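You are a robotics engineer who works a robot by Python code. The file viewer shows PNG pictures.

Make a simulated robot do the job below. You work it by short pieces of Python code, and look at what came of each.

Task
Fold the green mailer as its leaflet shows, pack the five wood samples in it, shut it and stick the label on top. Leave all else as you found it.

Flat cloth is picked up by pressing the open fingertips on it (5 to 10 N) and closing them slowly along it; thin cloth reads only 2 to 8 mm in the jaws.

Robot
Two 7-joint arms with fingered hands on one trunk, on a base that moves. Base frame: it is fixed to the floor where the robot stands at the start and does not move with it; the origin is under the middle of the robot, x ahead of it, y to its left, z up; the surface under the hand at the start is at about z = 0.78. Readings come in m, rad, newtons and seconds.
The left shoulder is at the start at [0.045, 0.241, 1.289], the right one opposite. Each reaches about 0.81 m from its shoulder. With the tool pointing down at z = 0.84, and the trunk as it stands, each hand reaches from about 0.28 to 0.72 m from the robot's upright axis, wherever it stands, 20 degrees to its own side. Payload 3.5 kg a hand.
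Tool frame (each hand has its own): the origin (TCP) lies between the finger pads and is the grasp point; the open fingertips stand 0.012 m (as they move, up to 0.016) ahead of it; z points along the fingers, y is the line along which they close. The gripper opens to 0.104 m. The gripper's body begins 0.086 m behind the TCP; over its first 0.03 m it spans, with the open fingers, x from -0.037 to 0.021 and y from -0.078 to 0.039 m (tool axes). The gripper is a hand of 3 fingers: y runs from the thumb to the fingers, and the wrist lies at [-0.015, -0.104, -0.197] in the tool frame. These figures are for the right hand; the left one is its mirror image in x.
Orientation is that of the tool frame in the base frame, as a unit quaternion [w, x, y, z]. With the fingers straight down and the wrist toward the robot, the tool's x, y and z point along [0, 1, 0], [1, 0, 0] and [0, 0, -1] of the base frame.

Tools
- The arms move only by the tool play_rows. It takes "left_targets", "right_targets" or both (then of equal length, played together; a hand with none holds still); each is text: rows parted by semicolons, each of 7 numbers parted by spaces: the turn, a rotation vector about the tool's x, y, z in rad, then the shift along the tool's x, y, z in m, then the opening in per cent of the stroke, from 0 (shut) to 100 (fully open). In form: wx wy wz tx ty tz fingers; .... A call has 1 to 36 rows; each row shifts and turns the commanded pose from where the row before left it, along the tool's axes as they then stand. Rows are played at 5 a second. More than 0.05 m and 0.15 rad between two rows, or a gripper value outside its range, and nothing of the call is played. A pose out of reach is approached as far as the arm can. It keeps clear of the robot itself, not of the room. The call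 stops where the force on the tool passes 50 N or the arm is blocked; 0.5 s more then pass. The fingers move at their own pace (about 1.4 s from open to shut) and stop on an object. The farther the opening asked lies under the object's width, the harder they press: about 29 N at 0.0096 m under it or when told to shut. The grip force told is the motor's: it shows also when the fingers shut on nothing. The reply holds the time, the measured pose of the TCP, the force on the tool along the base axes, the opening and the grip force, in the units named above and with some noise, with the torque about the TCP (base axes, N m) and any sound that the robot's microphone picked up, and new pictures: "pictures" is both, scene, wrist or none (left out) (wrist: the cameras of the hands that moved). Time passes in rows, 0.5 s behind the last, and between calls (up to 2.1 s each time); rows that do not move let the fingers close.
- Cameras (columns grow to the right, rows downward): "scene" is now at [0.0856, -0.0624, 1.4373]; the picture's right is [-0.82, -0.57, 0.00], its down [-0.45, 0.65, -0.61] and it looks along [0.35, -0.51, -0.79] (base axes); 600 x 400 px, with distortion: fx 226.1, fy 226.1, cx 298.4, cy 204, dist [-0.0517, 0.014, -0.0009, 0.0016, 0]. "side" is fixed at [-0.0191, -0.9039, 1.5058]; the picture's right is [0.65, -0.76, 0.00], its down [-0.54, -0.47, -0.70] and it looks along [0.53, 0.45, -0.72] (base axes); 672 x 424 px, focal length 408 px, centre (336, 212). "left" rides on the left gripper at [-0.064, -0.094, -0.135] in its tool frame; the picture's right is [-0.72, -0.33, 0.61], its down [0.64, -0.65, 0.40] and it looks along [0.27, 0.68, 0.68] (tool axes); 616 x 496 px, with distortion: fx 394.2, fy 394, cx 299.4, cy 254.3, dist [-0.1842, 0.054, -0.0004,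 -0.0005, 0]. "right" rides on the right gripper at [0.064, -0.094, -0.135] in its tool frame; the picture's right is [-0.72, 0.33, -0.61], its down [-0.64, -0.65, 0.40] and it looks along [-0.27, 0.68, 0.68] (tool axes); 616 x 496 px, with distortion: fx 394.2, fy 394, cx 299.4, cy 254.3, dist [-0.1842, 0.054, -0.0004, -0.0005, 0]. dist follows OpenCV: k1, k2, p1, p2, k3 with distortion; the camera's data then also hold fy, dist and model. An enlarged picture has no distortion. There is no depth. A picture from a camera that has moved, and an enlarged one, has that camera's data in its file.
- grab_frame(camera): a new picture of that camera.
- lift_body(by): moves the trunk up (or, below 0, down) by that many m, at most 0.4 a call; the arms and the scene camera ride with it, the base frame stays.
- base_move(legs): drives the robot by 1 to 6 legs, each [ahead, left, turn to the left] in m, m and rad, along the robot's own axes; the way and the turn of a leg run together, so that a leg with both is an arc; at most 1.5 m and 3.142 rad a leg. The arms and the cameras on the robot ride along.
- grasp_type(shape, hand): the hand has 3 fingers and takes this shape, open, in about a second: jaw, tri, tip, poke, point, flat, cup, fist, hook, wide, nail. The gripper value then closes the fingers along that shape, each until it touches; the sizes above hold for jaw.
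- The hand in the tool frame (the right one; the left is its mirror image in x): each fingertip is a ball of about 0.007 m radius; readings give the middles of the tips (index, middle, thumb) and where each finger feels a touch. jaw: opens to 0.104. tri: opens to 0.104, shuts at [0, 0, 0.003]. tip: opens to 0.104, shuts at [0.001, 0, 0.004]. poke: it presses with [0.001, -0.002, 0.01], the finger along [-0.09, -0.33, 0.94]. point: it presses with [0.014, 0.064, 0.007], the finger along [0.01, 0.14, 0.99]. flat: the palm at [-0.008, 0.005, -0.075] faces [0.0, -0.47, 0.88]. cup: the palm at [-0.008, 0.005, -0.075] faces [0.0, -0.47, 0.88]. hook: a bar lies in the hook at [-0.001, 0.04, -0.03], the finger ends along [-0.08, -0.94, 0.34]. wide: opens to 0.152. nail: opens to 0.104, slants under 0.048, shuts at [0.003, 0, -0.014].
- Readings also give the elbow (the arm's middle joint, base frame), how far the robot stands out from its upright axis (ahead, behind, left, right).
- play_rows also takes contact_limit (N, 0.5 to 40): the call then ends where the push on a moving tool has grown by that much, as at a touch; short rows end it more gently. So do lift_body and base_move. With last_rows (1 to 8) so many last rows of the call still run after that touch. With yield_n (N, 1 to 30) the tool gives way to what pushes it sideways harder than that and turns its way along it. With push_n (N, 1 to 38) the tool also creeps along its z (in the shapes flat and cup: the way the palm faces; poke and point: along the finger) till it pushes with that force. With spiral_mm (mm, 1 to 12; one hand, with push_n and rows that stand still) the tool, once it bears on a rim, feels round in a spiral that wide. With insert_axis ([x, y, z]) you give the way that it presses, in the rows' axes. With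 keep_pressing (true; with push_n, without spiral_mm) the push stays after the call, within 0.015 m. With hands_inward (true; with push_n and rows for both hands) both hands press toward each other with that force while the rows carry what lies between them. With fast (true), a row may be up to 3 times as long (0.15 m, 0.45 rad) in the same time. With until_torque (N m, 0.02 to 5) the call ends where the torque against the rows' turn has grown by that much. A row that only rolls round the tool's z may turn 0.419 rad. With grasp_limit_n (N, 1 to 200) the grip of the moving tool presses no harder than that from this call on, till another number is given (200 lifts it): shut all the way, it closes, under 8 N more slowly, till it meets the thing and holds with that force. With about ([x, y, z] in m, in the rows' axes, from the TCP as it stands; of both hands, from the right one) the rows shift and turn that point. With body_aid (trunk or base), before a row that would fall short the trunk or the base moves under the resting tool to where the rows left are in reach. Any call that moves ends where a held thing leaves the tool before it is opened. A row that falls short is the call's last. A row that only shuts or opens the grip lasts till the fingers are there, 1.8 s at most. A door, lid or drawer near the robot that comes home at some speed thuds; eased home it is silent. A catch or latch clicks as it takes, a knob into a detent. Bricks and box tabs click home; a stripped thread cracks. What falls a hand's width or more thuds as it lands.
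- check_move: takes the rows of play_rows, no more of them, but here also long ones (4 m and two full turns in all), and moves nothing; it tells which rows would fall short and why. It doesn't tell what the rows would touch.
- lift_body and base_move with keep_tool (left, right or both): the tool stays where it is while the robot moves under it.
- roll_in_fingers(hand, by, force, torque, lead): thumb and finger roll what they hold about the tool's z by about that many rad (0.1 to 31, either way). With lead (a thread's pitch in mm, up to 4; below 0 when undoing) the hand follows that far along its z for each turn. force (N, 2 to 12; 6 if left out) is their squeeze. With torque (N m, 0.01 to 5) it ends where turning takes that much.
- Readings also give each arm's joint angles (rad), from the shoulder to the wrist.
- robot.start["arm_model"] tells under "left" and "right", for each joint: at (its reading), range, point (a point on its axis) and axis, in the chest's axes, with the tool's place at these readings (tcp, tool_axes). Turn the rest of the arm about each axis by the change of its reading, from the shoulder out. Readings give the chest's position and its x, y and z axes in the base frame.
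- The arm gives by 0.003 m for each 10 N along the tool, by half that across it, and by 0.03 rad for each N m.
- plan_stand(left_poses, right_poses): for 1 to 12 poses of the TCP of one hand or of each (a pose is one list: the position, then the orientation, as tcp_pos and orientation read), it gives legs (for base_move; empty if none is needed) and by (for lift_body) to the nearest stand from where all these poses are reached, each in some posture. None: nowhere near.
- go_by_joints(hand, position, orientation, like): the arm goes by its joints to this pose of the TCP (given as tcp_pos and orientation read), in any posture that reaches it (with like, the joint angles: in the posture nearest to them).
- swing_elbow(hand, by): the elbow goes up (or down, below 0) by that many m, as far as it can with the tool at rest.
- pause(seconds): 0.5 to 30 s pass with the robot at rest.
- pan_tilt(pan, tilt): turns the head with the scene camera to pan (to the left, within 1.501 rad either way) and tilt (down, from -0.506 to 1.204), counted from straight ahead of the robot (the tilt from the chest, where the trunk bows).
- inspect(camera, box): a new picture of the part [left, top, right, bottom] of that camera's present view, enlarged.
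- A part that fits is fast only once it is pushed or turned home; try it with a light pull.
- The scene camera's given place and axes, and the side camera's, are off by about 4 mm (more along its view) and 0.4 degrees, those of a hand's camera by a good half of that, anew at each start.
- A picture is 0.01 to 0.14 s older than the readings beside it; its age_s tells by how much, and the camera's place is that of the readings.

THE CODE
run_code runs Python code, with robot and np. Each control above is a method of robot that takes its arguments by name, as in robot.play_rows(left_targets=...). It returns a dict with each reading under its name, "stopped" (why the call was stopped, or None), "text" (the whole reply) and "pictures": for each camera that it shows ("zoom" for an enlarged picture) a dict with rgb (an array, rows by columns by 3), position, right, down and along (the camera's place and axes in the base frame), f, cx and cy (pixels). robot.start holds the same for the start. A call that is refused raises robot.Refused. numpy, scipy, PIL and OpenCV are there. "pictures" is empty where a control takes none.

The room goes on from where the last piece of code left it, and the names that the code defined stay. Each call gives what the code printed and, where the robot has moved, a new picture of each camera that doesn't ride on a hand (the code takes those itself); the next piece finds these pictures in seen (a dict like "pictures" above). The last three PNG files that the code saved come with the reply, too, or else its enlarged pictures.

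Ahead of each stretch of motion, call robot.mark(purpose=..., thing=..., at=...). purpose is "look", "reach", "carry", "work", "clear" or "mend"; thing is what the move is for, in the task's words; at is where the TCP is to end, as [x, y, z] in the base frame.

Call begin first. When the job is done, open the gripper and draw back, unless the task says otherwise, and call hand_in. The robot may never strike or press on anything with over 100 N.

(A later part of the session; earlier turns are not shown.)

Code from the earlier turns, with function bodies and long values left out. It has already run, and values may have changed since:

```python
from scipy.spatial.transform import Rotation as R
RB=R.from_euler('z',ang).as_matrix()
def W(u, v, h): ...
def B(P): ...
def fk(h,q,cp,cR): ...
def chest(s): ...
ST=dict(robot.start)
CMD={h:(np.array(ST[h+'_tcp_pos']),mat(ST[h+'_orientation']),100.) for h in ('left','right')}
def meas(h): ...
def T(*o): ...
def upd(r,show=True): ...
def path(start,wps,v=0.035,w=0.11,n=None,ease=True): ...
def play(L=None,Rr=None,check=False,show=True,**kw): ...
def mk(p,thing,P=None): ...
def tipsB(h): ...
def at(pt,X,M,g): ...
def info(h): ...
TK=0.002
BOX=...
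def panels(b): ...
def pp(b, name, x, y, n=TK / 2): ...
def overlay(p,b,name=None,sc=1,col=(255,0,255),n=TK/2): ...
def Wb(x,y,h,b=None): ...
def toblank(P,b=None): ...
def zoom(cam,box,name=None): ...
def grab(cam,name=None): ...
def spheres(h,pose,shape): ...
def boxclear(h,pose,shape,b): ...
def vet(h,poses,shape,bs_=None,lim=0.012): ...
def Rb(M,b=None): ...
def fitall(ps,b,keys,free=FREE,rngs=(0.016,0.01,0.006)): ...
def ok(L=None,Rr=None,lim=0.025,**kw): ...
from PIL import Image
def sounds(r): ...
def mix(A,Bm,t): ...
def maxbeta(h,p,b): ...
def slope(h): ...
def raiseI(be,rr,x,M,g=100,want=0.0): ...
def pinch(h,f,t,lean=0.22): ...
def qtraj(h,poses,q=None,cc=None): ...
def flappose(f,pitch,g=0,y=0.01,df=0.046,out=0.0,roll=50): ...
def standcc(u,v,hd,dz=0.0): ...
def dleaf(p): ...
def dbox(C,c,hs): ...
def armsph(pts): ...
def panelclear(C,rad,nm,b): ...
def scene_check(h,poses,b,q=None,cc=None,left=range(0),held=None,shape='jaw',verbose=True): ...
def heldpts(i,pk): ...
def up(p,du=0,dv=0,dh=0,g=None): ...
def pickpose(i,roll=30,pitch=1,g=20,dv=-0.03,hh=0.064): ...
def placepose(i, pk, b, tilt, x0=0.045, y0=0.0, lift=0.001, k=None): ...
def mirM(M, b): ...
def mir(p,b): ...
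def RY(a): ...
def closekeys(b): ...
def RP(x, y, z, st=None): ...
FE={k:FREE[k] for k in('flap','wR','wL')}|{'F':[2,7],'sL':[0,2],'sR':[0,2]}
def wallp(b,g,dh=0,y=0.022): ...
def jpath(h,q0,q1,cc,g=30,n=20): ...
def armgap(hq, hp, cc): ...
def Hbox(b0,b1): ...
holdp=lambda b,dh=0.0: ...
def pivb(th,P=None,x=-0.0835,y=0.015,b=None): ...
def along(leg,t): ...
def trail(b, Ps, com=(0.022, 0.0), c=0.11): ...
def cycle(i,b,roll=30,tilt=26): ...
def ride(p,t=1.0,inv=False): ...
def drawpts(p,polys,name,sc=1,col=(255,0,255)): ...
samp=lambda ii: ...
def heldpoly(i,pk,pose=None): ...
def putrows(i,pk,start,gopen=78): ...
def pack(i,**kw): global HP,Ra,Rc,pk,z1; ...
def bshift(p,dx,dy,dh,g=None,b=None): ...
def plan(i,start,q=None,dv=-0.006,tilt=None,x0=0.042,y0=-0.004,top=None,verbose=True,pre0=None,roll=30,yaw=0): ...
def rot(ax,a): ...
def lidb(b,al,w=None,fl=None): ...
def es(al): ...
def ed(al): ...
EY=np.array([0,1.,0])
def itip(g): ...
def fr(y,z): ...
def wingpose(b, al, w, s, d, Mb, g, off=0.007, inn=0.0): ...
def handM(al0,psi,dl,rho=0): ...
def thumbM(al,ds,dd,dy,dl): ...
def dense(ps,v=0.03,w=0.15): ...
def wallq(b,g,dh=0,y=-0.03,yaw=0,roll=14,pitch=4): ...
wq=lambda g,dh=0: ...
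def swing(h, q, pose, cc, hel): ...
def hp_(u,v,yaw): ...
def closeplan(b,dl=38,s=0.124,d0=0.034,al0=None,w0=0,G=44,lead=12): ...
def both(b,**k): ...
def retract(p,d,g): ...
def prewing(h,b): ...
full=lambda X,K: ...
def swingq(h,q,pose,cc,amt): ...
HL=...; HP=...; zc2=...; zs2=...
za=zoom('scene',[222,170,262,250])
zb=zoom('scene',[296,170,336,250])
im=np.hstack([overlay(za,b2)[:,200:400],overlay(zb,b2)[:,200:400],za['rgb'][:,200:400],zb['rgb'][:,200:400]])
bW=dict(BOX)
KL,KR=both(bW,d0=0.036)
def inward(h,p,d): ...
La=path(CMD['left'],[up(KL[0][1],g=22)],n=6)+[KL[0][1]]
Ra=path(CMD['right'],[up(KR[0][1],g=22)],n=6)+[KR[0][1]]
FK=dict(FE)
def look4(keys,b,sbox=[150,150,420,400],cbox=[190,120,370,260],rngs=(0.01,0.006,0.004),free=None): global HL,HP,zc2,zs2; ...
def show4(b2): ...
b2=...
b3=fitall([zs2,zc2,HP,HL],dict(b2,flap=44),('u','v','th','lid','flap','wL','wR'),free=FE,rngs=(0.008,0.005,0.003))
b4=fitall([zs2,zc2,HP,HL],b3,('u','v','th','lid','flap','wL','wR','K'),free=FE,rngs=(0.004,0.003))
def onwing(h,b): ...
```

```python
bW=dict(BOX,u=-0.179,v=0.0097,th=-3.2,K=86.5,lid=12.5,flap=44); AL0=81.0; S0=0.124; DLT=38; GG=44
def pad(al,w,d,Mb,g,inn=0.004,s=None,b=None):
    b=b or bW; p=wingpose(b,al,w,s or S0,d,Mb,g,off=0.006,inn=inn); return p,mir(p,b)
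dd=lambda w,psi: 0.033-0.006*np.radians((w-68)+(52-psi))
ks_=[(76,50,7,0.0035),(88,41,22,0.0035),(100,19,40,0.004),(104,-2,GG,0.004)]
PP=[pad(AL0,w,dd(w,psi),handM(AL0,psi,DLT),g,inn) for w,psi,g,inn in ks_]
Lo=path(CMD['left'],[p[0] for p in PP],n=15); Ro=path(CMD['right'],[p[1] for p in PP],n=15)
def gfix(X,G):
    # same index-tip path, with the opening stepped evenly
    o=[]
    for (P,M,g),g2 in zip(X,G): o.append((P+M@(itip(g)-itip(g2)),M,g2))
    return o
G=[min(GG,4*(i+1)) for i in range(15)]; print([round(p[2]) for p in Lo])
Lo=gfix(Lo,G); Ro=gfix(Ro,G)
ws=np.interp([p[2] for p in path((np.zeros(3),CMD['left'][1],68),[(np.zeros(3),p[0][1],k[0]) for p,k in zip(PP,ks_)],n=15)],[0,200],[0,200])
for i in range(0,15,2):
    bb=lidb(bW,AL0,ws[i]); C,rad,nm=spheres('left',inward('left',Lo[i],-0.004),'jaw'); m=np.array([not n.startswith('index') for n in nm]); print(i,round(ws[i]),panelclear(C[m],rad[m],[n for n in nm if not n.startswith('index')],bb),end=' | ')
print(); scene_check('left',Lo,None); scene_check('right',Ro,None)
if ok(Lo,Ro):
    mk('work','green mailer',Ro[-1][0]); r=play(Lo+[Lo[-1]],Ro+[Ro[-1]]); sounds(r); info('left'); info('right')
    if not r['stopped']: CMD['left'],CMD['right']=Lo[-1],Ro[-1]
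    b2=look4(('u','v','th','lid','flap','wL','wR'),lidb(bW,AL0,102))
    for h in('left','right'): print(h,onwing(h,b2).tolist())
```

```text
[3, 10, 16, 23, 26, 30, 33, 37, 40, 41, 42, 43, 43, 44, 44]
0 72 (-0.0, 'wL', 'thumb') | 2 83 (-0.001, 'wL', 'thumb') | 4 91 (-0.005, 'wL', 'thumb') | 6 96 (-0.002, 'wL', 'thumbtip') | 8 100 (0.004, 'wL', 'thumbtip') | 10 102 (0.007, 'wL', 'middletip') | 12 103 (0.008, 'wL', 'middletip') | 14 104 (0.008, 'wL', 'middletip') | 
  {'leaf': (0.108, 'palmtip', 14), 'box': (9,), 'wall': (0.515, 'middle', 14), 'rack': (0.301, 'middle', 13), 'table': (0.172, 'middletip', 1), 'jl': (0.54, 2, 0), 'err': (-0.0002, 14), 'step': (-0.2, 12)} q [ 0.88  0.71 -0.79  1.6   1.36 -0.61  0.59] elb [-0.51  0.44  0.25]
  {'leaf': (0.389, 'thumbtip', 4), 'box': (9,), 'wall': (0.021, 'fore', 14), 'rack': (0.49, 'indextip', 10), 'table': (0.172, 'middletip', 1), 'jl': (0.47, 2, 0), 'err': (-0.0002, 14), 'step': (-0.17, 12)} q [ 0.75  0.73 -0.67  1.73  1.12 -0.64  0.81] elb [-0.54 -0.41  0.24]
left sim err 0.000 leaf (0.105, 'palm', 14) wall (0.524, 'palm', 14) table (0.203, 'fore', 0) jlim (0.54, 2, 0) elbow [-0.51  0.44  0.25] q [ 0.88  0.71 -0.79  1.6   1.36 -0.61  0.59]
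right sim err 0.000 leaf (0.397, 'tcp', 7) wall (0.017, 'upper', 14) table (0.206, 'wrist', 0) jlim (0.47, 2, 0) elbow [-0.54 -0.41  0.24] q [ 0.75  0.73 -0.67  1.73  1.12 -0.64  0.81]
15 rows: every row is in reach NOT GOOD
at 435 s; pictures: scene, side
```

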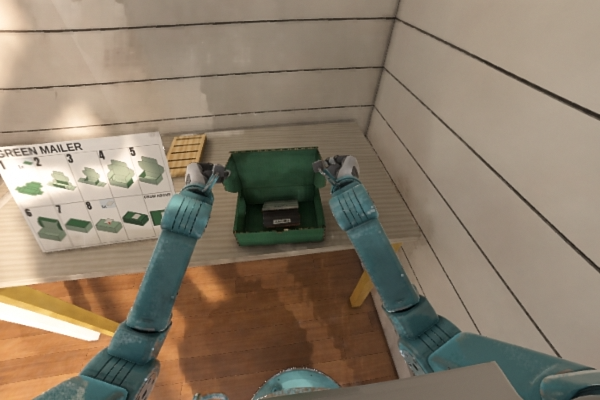

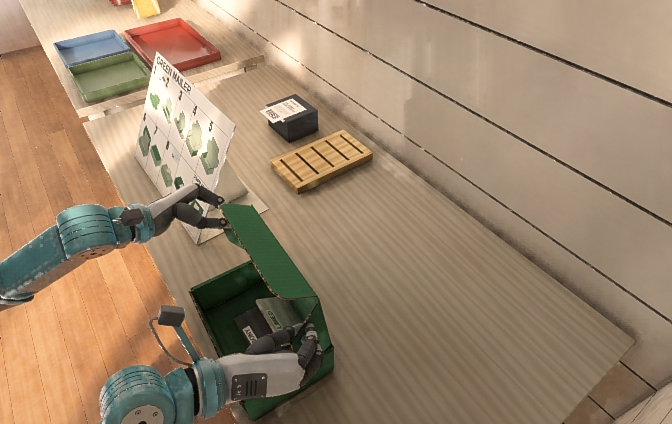

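```python
n=13; G=[min(GG,4.5*(i+1)) for i in range(n)]
ws=np.interp(range(1,n+1),[0,5,9,13],[73,81,94,103]); ps=np.interp(range(1,n+1),[0,4,6,9,12,13],[52,52,50,39,26,24]); inn=np.interp(range(1,n+1),[0,3,13],[0.002,0.003,0.004])
PP=[pad(AL0,w,dd(w,psi),handM(AL0,psi,DLT),g,i_) for w,psi,g,i_ in zip(ws,ps,G,inn)]
e0=[CMD['left'][0]-pad(AL0,73,dd(73,52),handM(AL0,52,DLT),0,0.002)[0][0],CMD['right'][0]-pad(AL0,73,dd(73,52),handM(AL0,52,DLT),0,0.002)[1][0]]; print([(RB.T@e).round(4) for e in e0])
fade=np.interp(range(1,n+1),[0,6],[1,0])
Lo=[(p[0][0]+f*e0[0],p[0][1],p[0][2]) for p,f in zip(PP,fade)]; Ro=[(p[1][0]+f*e0[1],p[1][1],p[1][2]) for p,f in zip(PP,fade)]
for i in range(0,n):
    bb=lidb(bW,AL0,ws[i]); C,rad,nm=spheres('left',inward('left',PP[i][0],-inn[i]),'jaw'); m=np.array([not n_.startswith(('index','middle')) for n_ in nm]); print(i,round(ws[i]),panelclear(C[m],rad[m],[n_ for n_ in nm if not n_.startswith(('index','middle'))],bb),end=' | ')
print(); scene_check('left',Lo,None); scene_check('right',Ro,None); print(ok(Lo,Ro))
```

```text
[array([-0.0004,  0.0012,  0.0002]), array([-0.0007,  0.0036,  0.0002])]
0 75 (-0.001, 'wL', 'thumb') | 1 76 (0.002, 'wL', 'thumb') | 2 78 (0.006, 'wL', 'thumb') | 3 79 (0.009, 'wL', 'thumb') | 4 81 (0.011, 'wL', 'thumb') | 5 84 (0.012, 'wL', 'thumb') | 6 88 (0.013, 'wL', 'thumb') | 7 91 (0.013, 'wL', 'thumb') | 8 94 (0.014, 'wL', 'thumb') | 9 96 (0.015, 'wL', 'thumb') | 10 98 (0.014, 'wL', 'thumbtip') | 11 101 (0.012, 'wL', 'thumbtip') | 12 103 (0.012, 'wL', 'thumbtip') | 
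  {'leaf': (0.127, 'middle', 0), 'box': (9,), 'wall': (0.532, 'index', 11), 'rack': (0.311, 'middle', 0), 'table': (0.172, 'middletip', 3), 'jl': (0.51, 2, 2), 'err': (-0.0001, 0), 'step': (-0.12, 10)} q [ 0.56  0.46 -0.52  1.91  0.33 -0.84  1.39] elb [-0.55  0.38  0.18]
  {'leaf': (0.375, 'thumbtip', 8), 'box': (9,), 'wall': (0.101, 'fore', 12), 'rack': (0.485, 'thumbtip', 6), 'table': (0.172, 'middletip', 3), 'jl': (0.44, 2, 3), 'err': (-0.0001, 0), 'step': (-0.12, 10)} q [ 0.46  0.4  -0.44  1.99  0.19 -0.92  1.42] elb [-0.58 -0.33  0.16]
left sim err 0.000 leaf (0.131, 'palm', 12) wall (0.543, 'tcp', 0) table (0.203, 'fore', 0) jlim (0.51, 2, 2) elbow [-0.55  0.38  0.18] q [ 0.56  0.46 -0.52  1.91  0.33 -0.84  1.39]
right sim err 0.000 leaf (0.39, 'tcp', 8) wall (0.097, 'upper', 12) table (0.205, 'wrist', 3) jlim (0.44, 2, 3) elbow [-0.58 -0.33  0.16] q [ 0.46  0.4  -0.44  1.99  0.19 -0.92  1.42]
13 rows: every row is in reach 
True
at 435 s; pictures: scene, side
```

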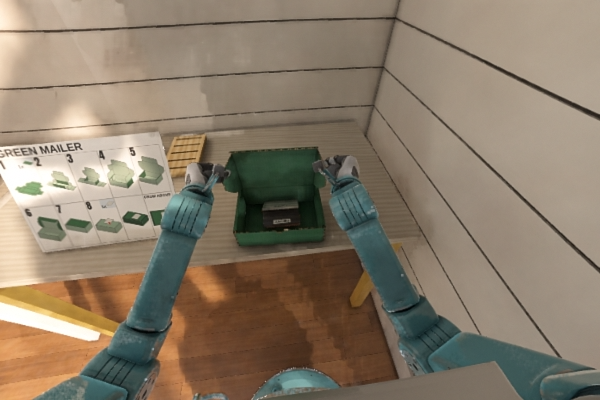

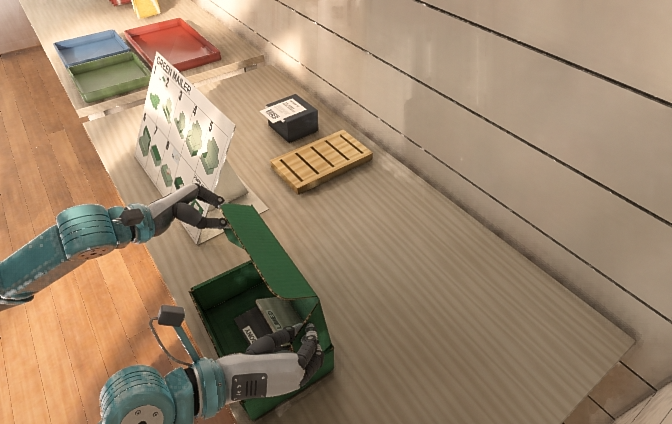

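```python
mk('work','green mailer',Ro[-1][0]); r=play(Lo+[Lo[-1]]*2,Ro+[Ro[-1]]*2); sounds(r); info('left'); info('right')
if not r['stopped']: CMD['left'],CMD['right']=Lo[-1],Ro[-1]
b2=look4(('u','v','th','lid','flap','wL','wR'),lidb(bW,AL0,100),rngs=(0.016,0.01,0.006,0.004))
for h in('left','right'): print(h,onwing(h,b2).tolist(),(RB.T@(CMD[h][0]-meas(h)[0])).round(4))
```

```text
t 438.1 stopped: None
left B [-0.1634  0.1149  0.1874] F [1.  4.5 1. ] w 0.0441 gf 0.1 elb [-0.54  0.4   0.19]
right B [-0.1751 -0.0953  0.1868] F [-0.7 -1.5  0.8] w 0.0455 gf 0.1 elb [-0.56 -0.36  0.18]
>> ['left_mean force: [1.62, 3.64, -0.27]', 'left_touch: [[-0.0097, 0.0302, 0.0124], -, -]', 'right_mean force: [-1.29, -2.64, 0.15]', 'right_touch: [[0.0104, 0.03, 0.0125], -, -]', "left joints allow a turn about the tool's z of: [5.934, -2.443]", "right joints allow a turn about the tool's z of: [2.094, -5.934]"]
[]
tips [[-0.1352, 0.1185, 0.1936], [-0.135, 0.1285, 0.1805], [-0.1903, 0.1021, 0.1817]] tool [[-0.0056, 0.0282, 0.0044], [0.0108, 0.0301, 0.0044], [-0.0001, -0.0302, 0.0026]] T [ 0.   -0.01  0.13]
tips [[-0.1464, -0.1035, 0.1939], [-0.1485, -0.1119, 0.1802], [-0.2007, -0.0792, 0.1807]] tool [[0.0057, 0.0299, 0.0034], [-0.0105, 0.0299, 0.0042], [0.0, -0.0308, 0.003]] T [ 0.03  0.01 -0.08]
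{'u': -0.1803, 'v': 0.0035, 'th': -1.2937, 'lid': 10.012, 'flap': 50.6667, 'wL': 102.944, 'wR': 117.7889} n 87 rms mm 0.79
left [[0.1207, 0.0263, -0.0081], [0.1076, 0.0255, -0.0182], [0.115, 0.0845, -0.0034]] [-0.0017 -0.0022  0.0004]
right [[0.1217, 0.033, -0.0088], [0.1083, 0.0321, -0.0179], [0.1148, 0.0933, -0.0145]] [-0.0016  0.0011  0.001 ]
at 438 s; pictures: scene, side, a.png, b.png, c.png
```

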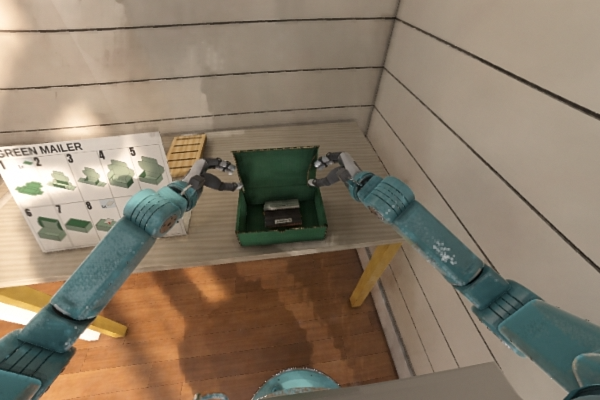

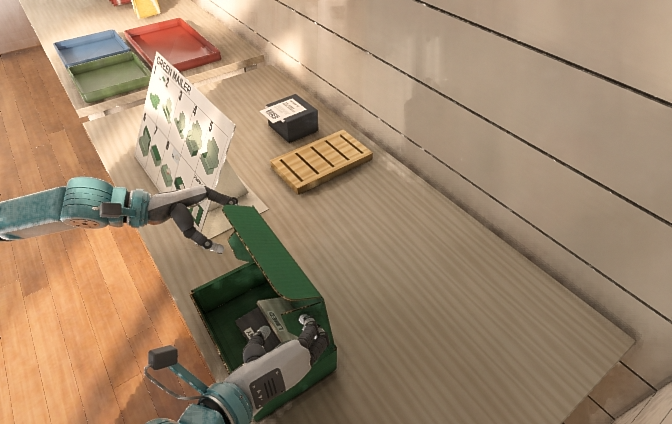

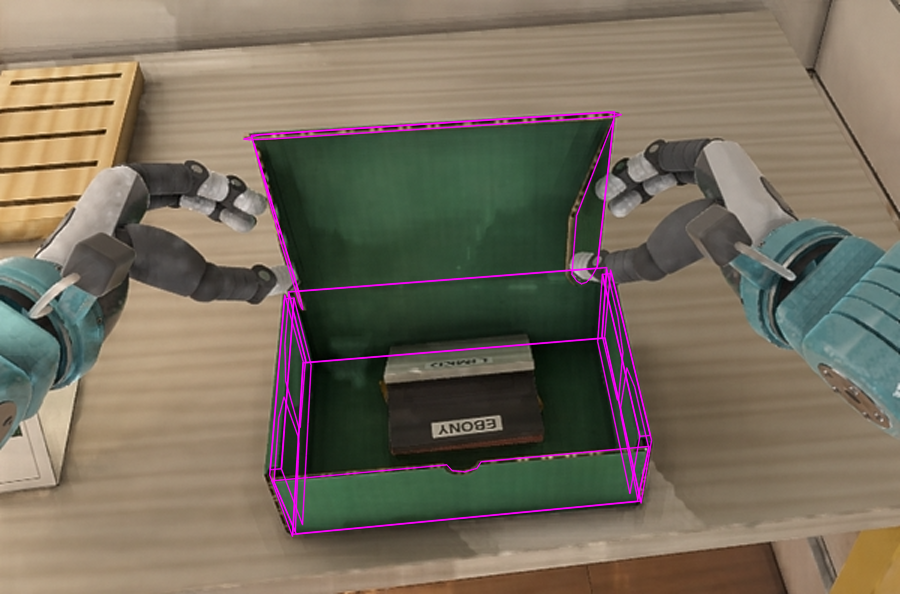

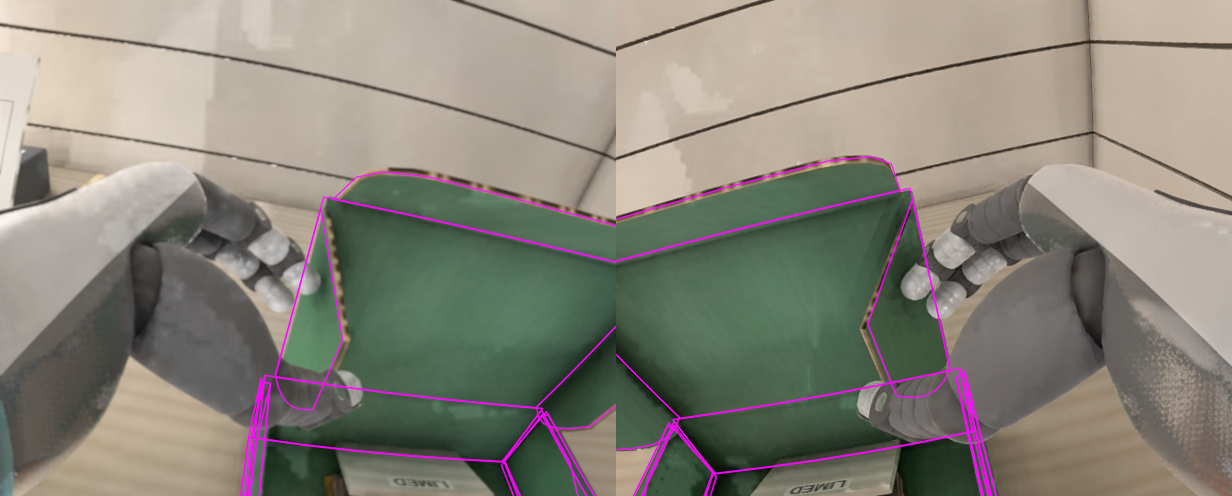

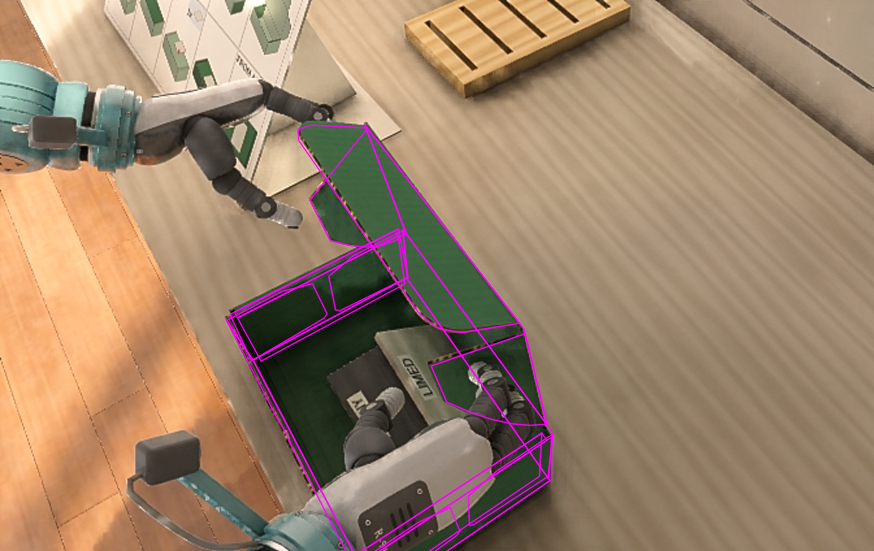

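```python
bW=dict(b2); bW['flap']=48; AL1=180-bW['K']-bW['lid']; print(AL1)
SG={'left':1,'right':-1}
def side(h,p,b): return p if h=='left' else mir(p,b)
def idxB(h,pose):  # index tip of a commanded pose, in left-mirrored box axes
    t=itip(pose[2])*np.array([SG[h],1,1]); return toblank(pose[0]+pose[1]@t,bW)*np.array([1,SG[h],1])
def Mleft(h,pose):
    M=pose[1] if h=='left' else mirM(pose[1],bW); return R.from_euler('z',-bW['th'],degrees=True).as_matrix()@RB.T@M
GR={}
for h in('left','right'):
    o=onwing(h,bW)[0]; w=bW['wL' if h=='left' else 'wR']; X=pp(lidb(dict(bW,u=0,v=0,th=0),AL1,w),'wL',0.155+o[0],0.113+o[1],o[2])
    GR[h]=dict(s=o[0],d=o[1],n=o[2],w=w,e=idxB(h,CMD[h])-X,M=Mleft(h,CMD[h])); print(h,X.round(4),GR[h]['e'].round(4),GR[h]['M'][:,1].round(2))
def grip(h,al,Mb,roll=0.0,dw=0,de=(0,0,0)):
    g=GR[h]; X=pp(lidb(dict(bW,u=0,v=0,th=0),al,g['w']+dw),'wL',0.155+g['s'],0.113+g['d']-roll,g['n'])+g['e']+np.array(de)
    return side(h,at(itip(GG),Wb(*X,bW),Rb(RB@Mb,bW),GG),bW)
def true_pose(h,p): e=GR[h]['e']*np.array([1,SG[h],1]); return (p[0]-(Wb(*e,bW)-Wb(0,0,0,bW)),p[1],p[2])
PSI={'left':-3,'right':-9}; DW={'left':0,'right':-3}
def lowkeys(h):
    ps=PSI[h]; ro=0.009*np.radians(24-ps)
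    return [(72,grip(h,72,handM(81,(24+ps)/2-3,DLT,6),ro*0.6,DW[h]/2)),(60,grip(h,60,handM(81,ps,DLT,16),ro,DW[h])),(44,grip(h,44,handM(81,ps,DLT,32),ro,DW[h])),(29,grip(h,29,handM(81,ps,DLT,47),ro,DW[h]))]
def lowcheck(h,ks,n):
    X=path(CMD[h],[k[1] for k in ks],n=n); als=[p[2] for p in path((CMD[h][0],CMD[h][1],AL1),[(k[1][0],k[1][1],k[0]) for k in ks],n=n)]
    w=(9,)
    for p,al in zip(X,als):
        C,rad,nm=spheres(h,true_pose(h,p),'jaw'); m=np.array([not n_.startswith('index') for n_ in nm]); w=min(w,panelclear(C[m],rad[m],[n_ for n_ in nm if not n_.startswith('index')],lidb(bW,al))+(round(al),))
    print(h,w,'thumb end',toblank(W(*C[nm.index('thumbtip')]),bW).round(3)); return X
Ll=lowcheck('left',lowkeys('left'),22); Rl=lowcheck('right',lowkeys('right'),22)
scene_check('left',Ll,None); qR=np.array(ST['right_joint angles']); cc=chest(ST)
for amt in(0,0.4,0.6,0.8):
    q=swingq('right',qR,CMD['right'],cc,amt); print(amt,q.round(2),B(fk('right',q,*cc)[2][3]).round(3)); Q,E=qtraj('right',Rl,q); print('    min v',E[:,1].min().round(3),Q[-1].round(2))
```

```text
83.48795823070239
left [0.0425 0.116  0.1936] [-0.0004 -0.0012  0.0014] [0.92 0.38 0.14]
right [0.0363 0.1063 0.1939] [-0.0015 -0.0014  0.0011] [0.89 0.44 0.14]
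left (0.008, 'flap', 'thumbtip', 32) thumb end [-0.084  0.125  0.149]
right (0.007, 'flap', 'thumbtip', 30) thumb end [-0.086 -0.124  0.143]
  {'leaf': (0.107, 'palmtip', 20), 'box': (9,), 'wall': (0.532, 'index', 0), 'rack': (0.304, 'palmtip', 20), 'table': (0.098, 'middletip', 21), 'jl': (0.61, 4, 0), 'err': (-0.0001, 20), 'step': (-0.12, 5)} q [ 1.01  0.68 -0.93  1.45  1.59 -1.14  1.  ] elb [-0.49  0.43  0.27]
0 [ 0.54  0.53 -0.58  1.99  0.16 -0.89  1.62] [-0.564 -0.361  0.181]
    min v -0.435 [ 1.    0.73 -0.95  1.4   1.75 -1.13  0.82]
0.4 [ 0.44  0.35 -0.39  1.99  0.21 -0.93  1.34] [-0.581 -0.315  0.151]
    min v -0.402 [ 0.84  0.61 -0.64  1.4   1.54 -1.31  0.84]
0.6 [ 0.4   0.25 -0.3   1.99  0.22 -0.96  1.2 ] [-0.588 -0.288  0.14 ]
    min v -0.379 [ 0.78  0.53 -0.49  1.4   1.43 -1.41  0.83]
0.8 [ 0.37  0.14 -0.21  1.99  0.23 -0.98  1.06] [-0.594 -0.258  0.132]
    min v -0.354 [ 0.74  0.44 -0.35  1.4   1.32 -1.51  0.81]
at 438 s; pictures: none, as the robot has not moved
```

```python
mk('work','green mailer',Rl[-1][0]); r=upd(robot.swing_elbow(hand='right',by=-0.04)); print(ST['right_joint angles'],ST.get('right_touch'))
def lowkeys(h):
    ps=PSI[h]; ro=0.009*np.radians(24-ps)
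    return [(73,grip(h,73,handM(81,(24+ps)/2-2,DLT,6),ro*0.6,DW[h]/2)),(62,grip(h,62,handM(81,ps+2,DLT,15),ro,DW[h])),(52,grip(h,52,handM(81,ps,DLT,24),ro,DW[h]))]
Ll=lowcheck('left',lowkeys('left'),15); Rl=lowcheck('right',lowkeys('right'),15)
def step2(Ll,Rl,bb,keys=('u','v','th','lid','flap','wL','wR'),**kw):
    global r,b2
    if not ok(Ll,Rl): return
    r=play(Ll+[Ll[-1]]*2,Rl+[Rl[-1]]*2,**kw); sounds(r)
    if not r['stopped']: CMD['left'],CMD['right']=Ll[-1],Rl[-1]
    b2=look4(keys,bb,rngs=(0.016,0.01,0.006,0.004),sbox=[150,170,420,420],cbox=[195,135,365,265])
    for h in('left','right'): print(h,onwing(h,b2).tolist(),(RB.T@(CMD[h][0]-meas(h)[0])).round(4))
    print('alpha',round(180-b2['K']-b2['lid'],1))
step2(Ll,Rl,lidb(bW,52))
```

```text
t 439.2 stopped: None
left B [-0.1634  0.1148  0.1873] F [0.1 3.  0.1] w 0.0452 gf 0.0 elb [-0.54  0.4   0.19]
right B [-0.1747 -0.0951  0.187 ] F [-0.8 -1.9 -0.2] w 0.0458 gf 0.1 elb [-0.59 -0.3   0.15]
[0.414, 0.288, -0.33, 1.988, 0.215, -0.944, 1.257] [[0.0096, 0.0332, 0.0119], None, None]
left (0.011, 'wL', 'middletip', 76) thumb end [-0.069  0.125  0.169]
right (0.011, 'wR', 'middletip', 82) thumb end [-0.073 -0.124  0.166]
left sim err 0.000 leaf (0.114, 'palm', 12) wall (0.554, 'palm', 7) table (0.206, 'wrist', 0) jlim (0.61, 4, 0) elbow [-0.51  0.45  0.27] q [ 0.93  0.77 -0.86  1.67  1.41 -0.89  0.93]
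right sim err 0.000 leaf (0.393, 'tcp', 0) wall (0.039, 'upper', 10) table (0.207, 'wrist', 0) jlim (0.52, 4, 0) elbow [-0.53 -0.39  0.22] q [ 0.71  0.62 -0.46  1.63  1.36 -1.15  0.7 ]
15 rows: every row is in reach 
t 443.2 stopped: None
left B [-0.2154  0.1288  0.1654] F [-0.1  0.1  0.5] w 0.0448 gf 0.0 elb [-0.51  0.45  0.27]
right B [-0.2265 -0.1152  0.1602] F [-0.1 -0.8  0.8] w 0.0461 gf 0.1 elb [-0.54 -0.39  0.22]
>> ['left_mean force: [0.09, 0.74, -0.02]', 'left_touch: [[-0.0129, 0.041, -0.0057], -, -]', 'right_mean force: [-0.52, -0.33, 0.19]', 'right_touch: [[0.0117, 0.0464, -0.0186], -, -]', "left joints allow a turn about the tool's z of: [1.571, -2.094]", "right joints allow a turn about the tool's z of: [2.094, -1.571]"]
[]
{'u': -0.1808, 'v': 0.0012, 'th': -0.8864, 'lid': 53.2713, 'flap': -0.9844, 'wL': 104.9372, 'wR': 117.7889} n 60 rms mm 1.28
left [[0.1233, -0.006, -0.0034], [0.1169, 0.003, -0.0159], [0.1757, 0.02, -0.0184]] [-0.0009 -0.0007 -0.0014]
right [[0.1256, 0.0075, 0.0047], [0.1193, 0.0128, -0.0087], [0.1783, 0.0266, -0.0202]] [-0.0007 -0.0001  0.0005]
alpha 40.2
at 443 s; pictures: scene, side, a.png, b.png, c.png
```

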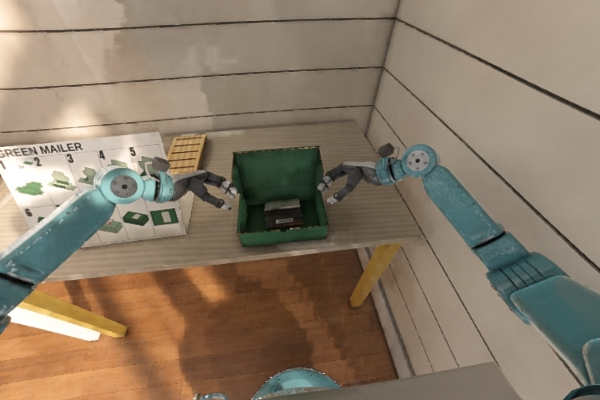

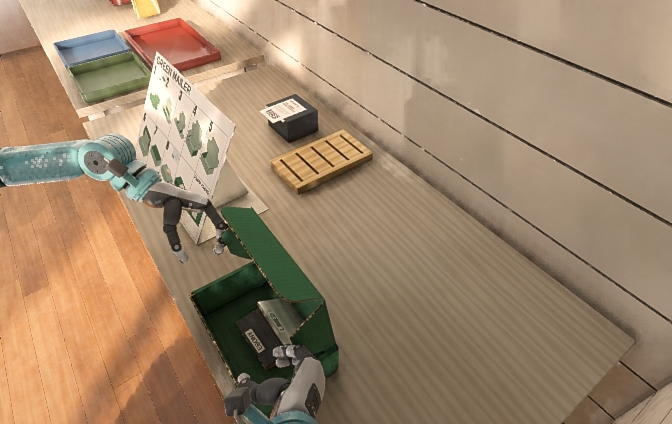

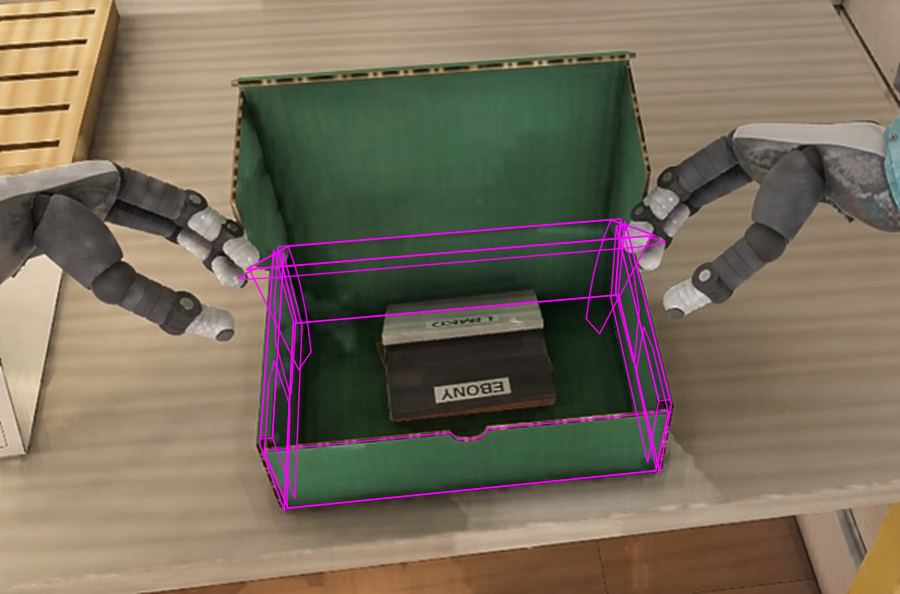

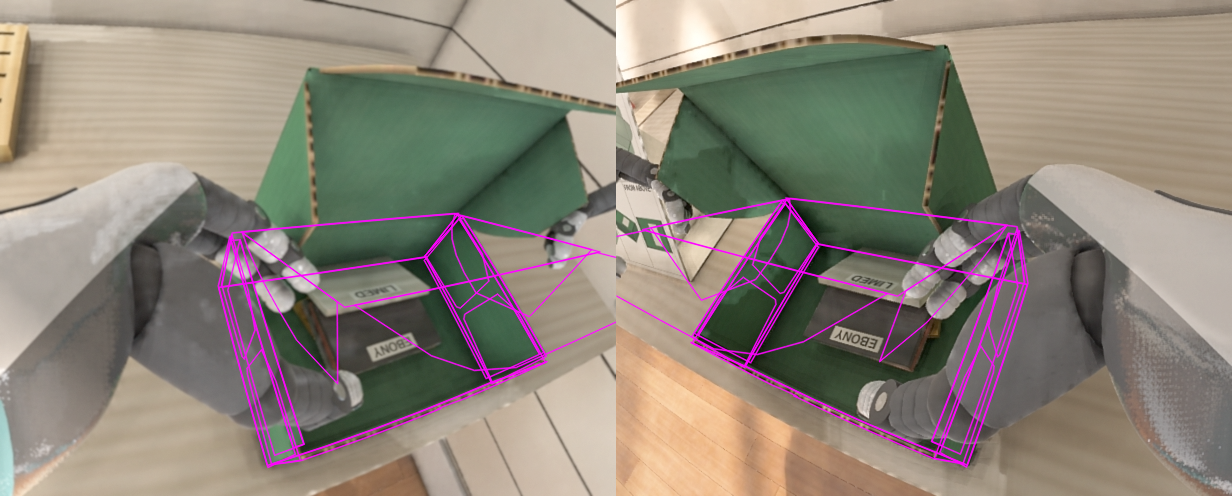

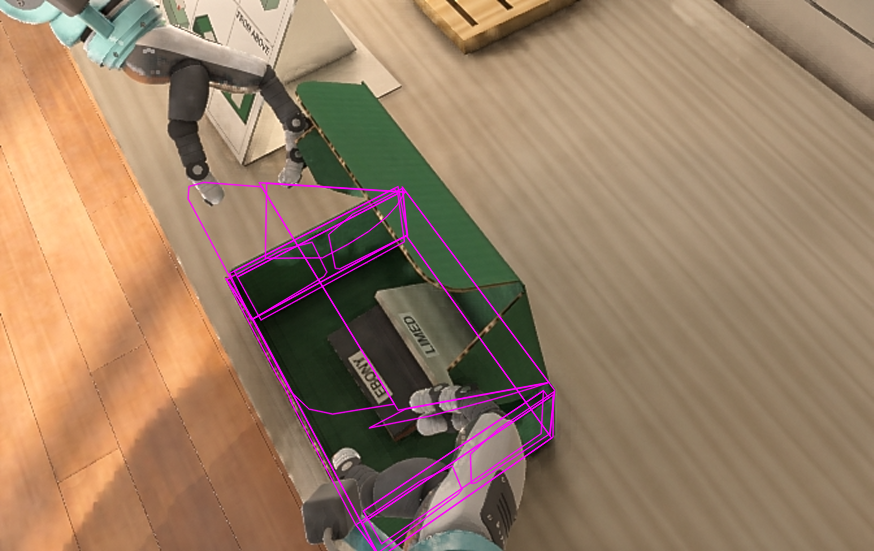

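```python
b0=dict(bW,wL=85,wR=90)
b3=fitall([zs2,zc2,HP,HL],b0,('u','v','th','lid','flap','wL','wR'),free=FE,rngs=(0.016,0.01,0.006,0.004))
b4=fitall([zs2,zc2,HP,HL],b3,('u','v','th','lid','flap','wL','wR','K'),free=FE,rngs=(0.004,0.003))
show4(b3)
for h in('left','right'):
    P,M=meas(h); t=np.array([x for x in ST[h+'_touch'] if x is not None][0]); X=B(P+M@t); H=np.linalg.inv(panels(b3)['wL' if h=='left' else 'wR'][0]); print(h,toblank(W(*X),b3).round(4),(H@np.r_[X,1]).round(4))
```

```text
{'u': -0.1809, 'v': 0.0007, 'th': -1.0268, 'lid': 10.98, 'flap': 45.8576, 'wL': 84.091, 'wR': 88.4999} n 105 rms mm 1.03
{'u': -0.1814, 'v': 0.0005, 'th': -0.9345, 'lid': 12.285, 'flap': 44.9599, 'wL': 83.2836, 'wR': 86.6973, 'K': 85.6043} n 91 rms mm 0.57
left [0.0061 0.1219 0.1681] [ 0.2556  0.1786 -0.0011  1.    ]
right [ 0.0073 -0.1171  0.1677] [ 0.255  -0.177  -0.0014  1.    ]
at 443 s; pictures: a.png, b.png, c.png
```

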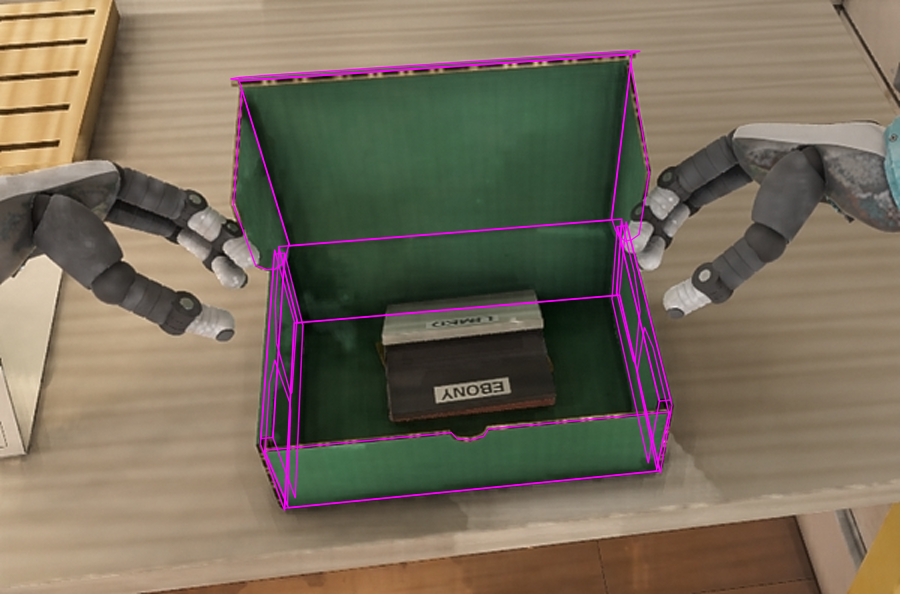

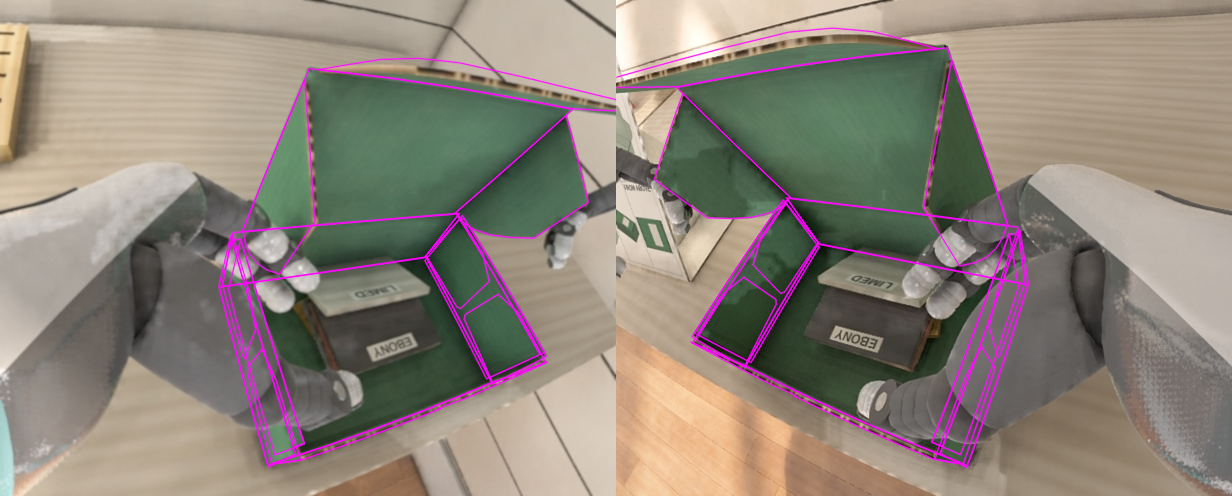

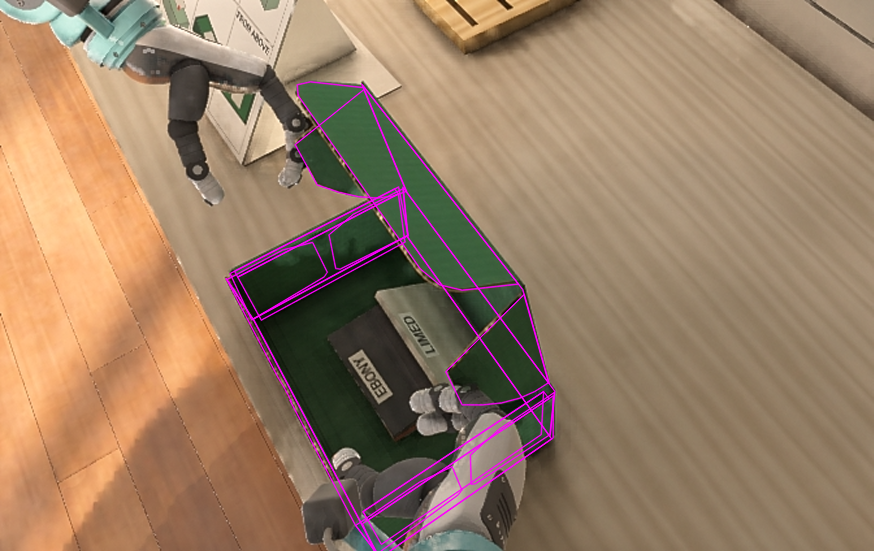

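```python
bW=dict(b4,flap=46); AL1=180-bW['K']-bW['lid']; print(bW,AL1)
def ttip(g): return np.array([0,-0.008-0.052*g/100,0.0028])
def lidpt(b,al,s,d,y): return pp(lidb(dict(b,u=0,v=0,th=0),al),'lid',0.155+s,y,TK/2+d)
def twopt(Xi,Xt,zdir):
    # left-hand frame and opening with the index tip at Xi and the thumb tip at Xt
    D=np.linalg.norm(Xi-Xt); g=(np.sqrt(D*D-0.006**2)-0.015)/0.104*100; a=itip(g)-ttip(g)
    Mb=fr(Xi-Xt,zdir)@fr(a,[0,0,1]).T; return Mb,g
def cornerL(b,al,w=98,dl=52,si=0.132,yi=0.099,st=0.121,dt=0.038,out=0.0,back=0.0):
    Xi=lidpt(b,al,si,-0.007-back,yi); Xt=pp(lidb(dict(b,u=0,v=0,th=0),al,w),'wL',0.155+st,0.113+dt,-0.0075)-back*ed(al)
    Mb,g=twopt(lidpt(b,al,si,-0.007,yi),Xt+back*ed(al),-np.cos(np.radians(dl))*EY-np.sin(np.radians(dl))*es(al))
    return at(itip(g),Wb(*(Xi+out*EY),b),Rb(RB@Mb,b),g)
for dl in(40,52,62):
  for al in(AL1,38):
    p=cornerL(bW,al,dl=dl); bc=boxclear('left',p,'jaw',lidb(bW,al,98)); C,rad,n_=spheres('left',p,'jaw'); g_=lambda k: toblank(W(*C[n_.index(k)]),bW).round(3)
    print(dl,round(al),round(p[2]),{k:v for k,v in bc.items() if v[0]<0.012},'wrist',g_('wrist'),'mid',g_('middletip'),'thumb',g_('thumbtip'))
def regrip(h,dl):
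    c=CMD[h]; k1=bshift(c,0.0,SG[h]*0.04,0.006,b=bW); pre=side(h,cornerL(bW,AL1,dl=dl,out=0.045,back=0.008),bW); pre2=side(h,cornerL(bW,AL1,dl=dl,out=0.012,back=0.007),bW); k=side(h,cornerL(bW,AL1,dl=dl,back=0.002),bW)
    k1=(k1[0],mix(c[1],pre[1],0.15),c[2]); return path(c,[k1,pre,pre2,k],n=17)
for dl in(40,52,62):
    for h in('left','right'):
        X=regrip(h,dl); Y=[side(h,cornerL(bW,al,dl=dl),bW) for al in np.linspace(AL1,38,12)]
        print(dl,h); vet(h,X[3:12],'jaw',lidb(bW,AL1,62),lim=0.008); q,o=scene_check(h,X,None); scene_check(h,Y,None,q)
```

```text
{'u': np.float64(-0.1813725982629361), 'v': np.float64(0.00045369646812397493), 'th': np.float64(-0.93454544320672), 'tilt': 0.0, 'uE': -0.291, 'F': 85.5, 'K': np.float64(85.60430890483445), 'lid': np.float64(12.285009733895187), 'flap': 46, 'eFR': 90, 'eFL': 90, 'eKR': 90, 'eKL': 90, 'wR': np.float64(86.69730366758253), 'wL': np.float64(83.28356622132178), 'sR': 90, 'sL': 90, 'pR': 90, 'pL': 90, 'iR': 90, 'iL': 90} 82.11068136127037
40 82 33 {'lid': (-0.0015, 'indextip'), 'flap': (0.0089, 'index'), 'wL': (-0.0004, 'thumbtip')} wrist [-0.036  0.293  0.295] mid [0.08  0.109 0.197] thumb [0.03  0.116 0.191]
40 38 33 {'lid': (-0.0015, 'indextip'), 'flap': (0.0089, 'index'), 'wL': (-0.0004, 'thumbtip')} wrist [-0.154  0.293  0.149] mid [-0.002  0.109  0.16 ] thumb [-0.034  0.116  0.121]
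52 82 33 {'lid': (-0.0015, 'indextip'), 'flap': (0.0065, 'index'), 'wL': (-0.0004, 'thumbtip')} wrist [-0.055  0.268  0.318] mid [0.08  0.112 0.199] thumb [0.03  0.116 0.191]
52 38 33 {'lid': (-0.0015, 'indextip'), 'flap': (0.0065, 'index'), 'wL': (-0.0004, 'thumbtip')} wrist [-0.183  0.268  0.153] mid [-0.004  0.112  0.161] thumb [-0.035  0.116  0.121]
62 82 33 {'lid': (-0.0015, 'indextip'), 'flap': (0.0049, 'index'), 'wL': (-0.0004, 'thumbtip')} wrist [-0.07   0.244  0.333] mid [0.08  0.113 0.201] thumb [0.03  0.116 0.191]
62 38 33 {'lid': (-0.0015, 'indextip'), 'flap': (0.0049, 'index'), 'wL': (-0.0004, 'thumbtip')} wrist [-0.204  0.244  0.153] mid [-0.006  0.113  0.163] thumb [-0.035  0.116  0.121]
40 left
 vet left {'wL': (0.0073, 'indextip', 2)}
  {'leaf': (0.066, 'palmtip', 10), 'box': (9,), 'wall': (0.471, 'middle', 12), 'rack': (0.275, 'middle', 10), 'table': (0.139, 'middletip', 0), 'jl': (0.84, 4, 0), 'err': (-0.0001, 16), 'step': (-0.09, 6)} q [ 1.01  0.54 -0.75  1.31  1.59 -0.74  0.09] elb [-0.47  0.4   0.26]
  {'leaf': (0.095, 'cuff', 0), 'box': (9,), 'wall': (0.48, 'middle', 0), 'rack': (0.305, 'middle', 0), 'table': (0.102, 'fore', 11), 'jl': (0.76, 2, 11), 'err': (-0.0001, 6), 'step': (-0.19, 8)} q [ 0.34  0.36 -0.27  1.58  2.01 -0.59 -1.31] elb [-0.6   0.36  0.14]
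40 right
 vet right {'wR': (0.0002, 'indextip', 3)}
  {'leaf': (0.393, 'indextip', 16), 'box': (9,), 'wall': (0.024, 'fore', 3), 'rack': (0.477, 'indextip', 16), 'table': (0.135, 'middletip', 0), 'jl': (0.86, 2, 14), 'err': (0,), 'step': (-0.08, 9)} q [ 0.87  0.46 -0.42  1.33  1.41 -0.95  0.03] elb [-0.49 -0.34  0.23]
  {'leaf': (0.393, 'indextip', 0), 'box': (9,), 'wall': (0.074, 'fore', 4), 'rack': (0.477, 'indextip', 0), 'table': (0.105, 'fore', 11), 'jl': (0.69, 2, 11), 'err': (0,), 'step': (-0.17, 9)} q [ 0.29  0.29 -0.08  1.59  1.88 -0.74 -1.25] elb [-0.62 -0.3   0.14]
52 left
 vet left {}
  {'leaf': (0.077, 'palmtip', 9), 'box': (9,), 'wall': (0.475, 'middle', 13), 'rack': (0.279, 'middle', 10), 'table': (0.139, 'middletip', 0), 'jl': (0.83, 4, 1), 'err': (-0.0002, 3), 'step': (-0.07, 2)} q [ 1.05  0.6  -0.86  1.46  1.26 -0.71  0.37] elb [-0.47  0.41  0.27]
  {'leaf': (0.12, 'cuff', 0), 'box': (9,), 'wall': (0.484, 'middle', 0), 'rack': (0.311, 'middle', 0), 'table': (0.113, 'thumbtip', 11), 'jl': (0.73, 4, 7), 'err': (0,), 'step': (-0.1, 10)} q [ 0.48  0.68 -0.78  1.72  0.62  0.18  0.23] elb [-0.59  0.43  0.19]
52 right
 vet right {'wR': (0.0009, 'indextip', 3)}
  {'leaf': (0.393, 'indextip', 16), 'box': (9,), 'wall': (0.021, 'fore', 4), 'rack': (0.477, 'indextip', 16), 'table': (0.136, 'middletip', 0), 'jl': (0.86, 4, 3), 'err': (-0.0002, 3), 'step': (-0.06, 2)} q [ 0.87  0.5  -0.5   1.49  1.16 -0.92  0.22] elb [-0.49 -0.36  0.24]
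  {'leaf': (0.393, 'indextip', 0), 'box': (9,), 'wall': (-0.006, 'fore', 10), 'rack': (0.477, 'indextip', 0), 'table': (0.113, 'thumbtip', 11), 'jl': (0.72, 4, 7), 'err': (-0.0001, 7), 'step': (-0.36, 9)} q [ 0.67  0.87 -1.09  1.73  1.19  0.38 -0.15] elb [-0.57 -0.44  0.24]
62 left
 vet left {}
  {'leaf': (0.087, 'middle', 8), 'box': (9,), 'wall': (0.479, 'middle', 12), 'rack': (0.28, 'middletip', 11), 'table': (0.139, 'middletip', 0), 'jl': (0.82, 4, 2), 'err': (-0.0002, 3), 'step': (-0.07, 14)} q [ 1.09  0.6  -0.91  1.56  0.98 -0.76  0.58] elb [-0.47  0.41  0.28]
  {'leaf': (0.141, 'cuff', 0), 'box': (9,), 'wall': (0.488, 'middle', 0), 'rack': (0.312, 'middletip', 0), 'table': (0.113, 'thumbtip', 11), 'jl': (0.63, 4, 7), 'err': (0,), 'step': (-0.11, 2)} q [ 0.27  0.48 -0.51  1.8  -0.07  0.02  0.61] elb [-0.63  0.39  0.15]
62 right
 vet right {'wR': (0.0016, 'indextip', 3)}
  {'leaf': (0.393, 'indextip', 16), 'box': (9,), 'wall': (0.019, 'fore', 4), 'rack': (0.477, 'indextip', 16), 'table': (0.136, 'middletip', 0), 'jl': (0.83, 4, 4), 'err': (-0.0002, 3), 'step': (-0.07, 14)} q [ 0.89  0.52 -0.56  1.59  0.94 -0.94  0.37] elb [-0.49 -0.36  0.24]
  {'leaf': (0.393, 'indextip', 0), 'box': (9,), 'wall': (0.05, 'fore', 5), 'rack': (0.477, 'indextip', 0), 'table': (0.113, 'thumbtip', 11), 'jl': (0.61, 4, 7), 'err': (0,), 'step': (-0.12, 10)} q [ 0.25  0.57 -0.49  1.81  0.43  0.06  0.17] elb [-0.64 -0.37  0.16]
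at 443 s; pictures: none, as the robot has not moved
```

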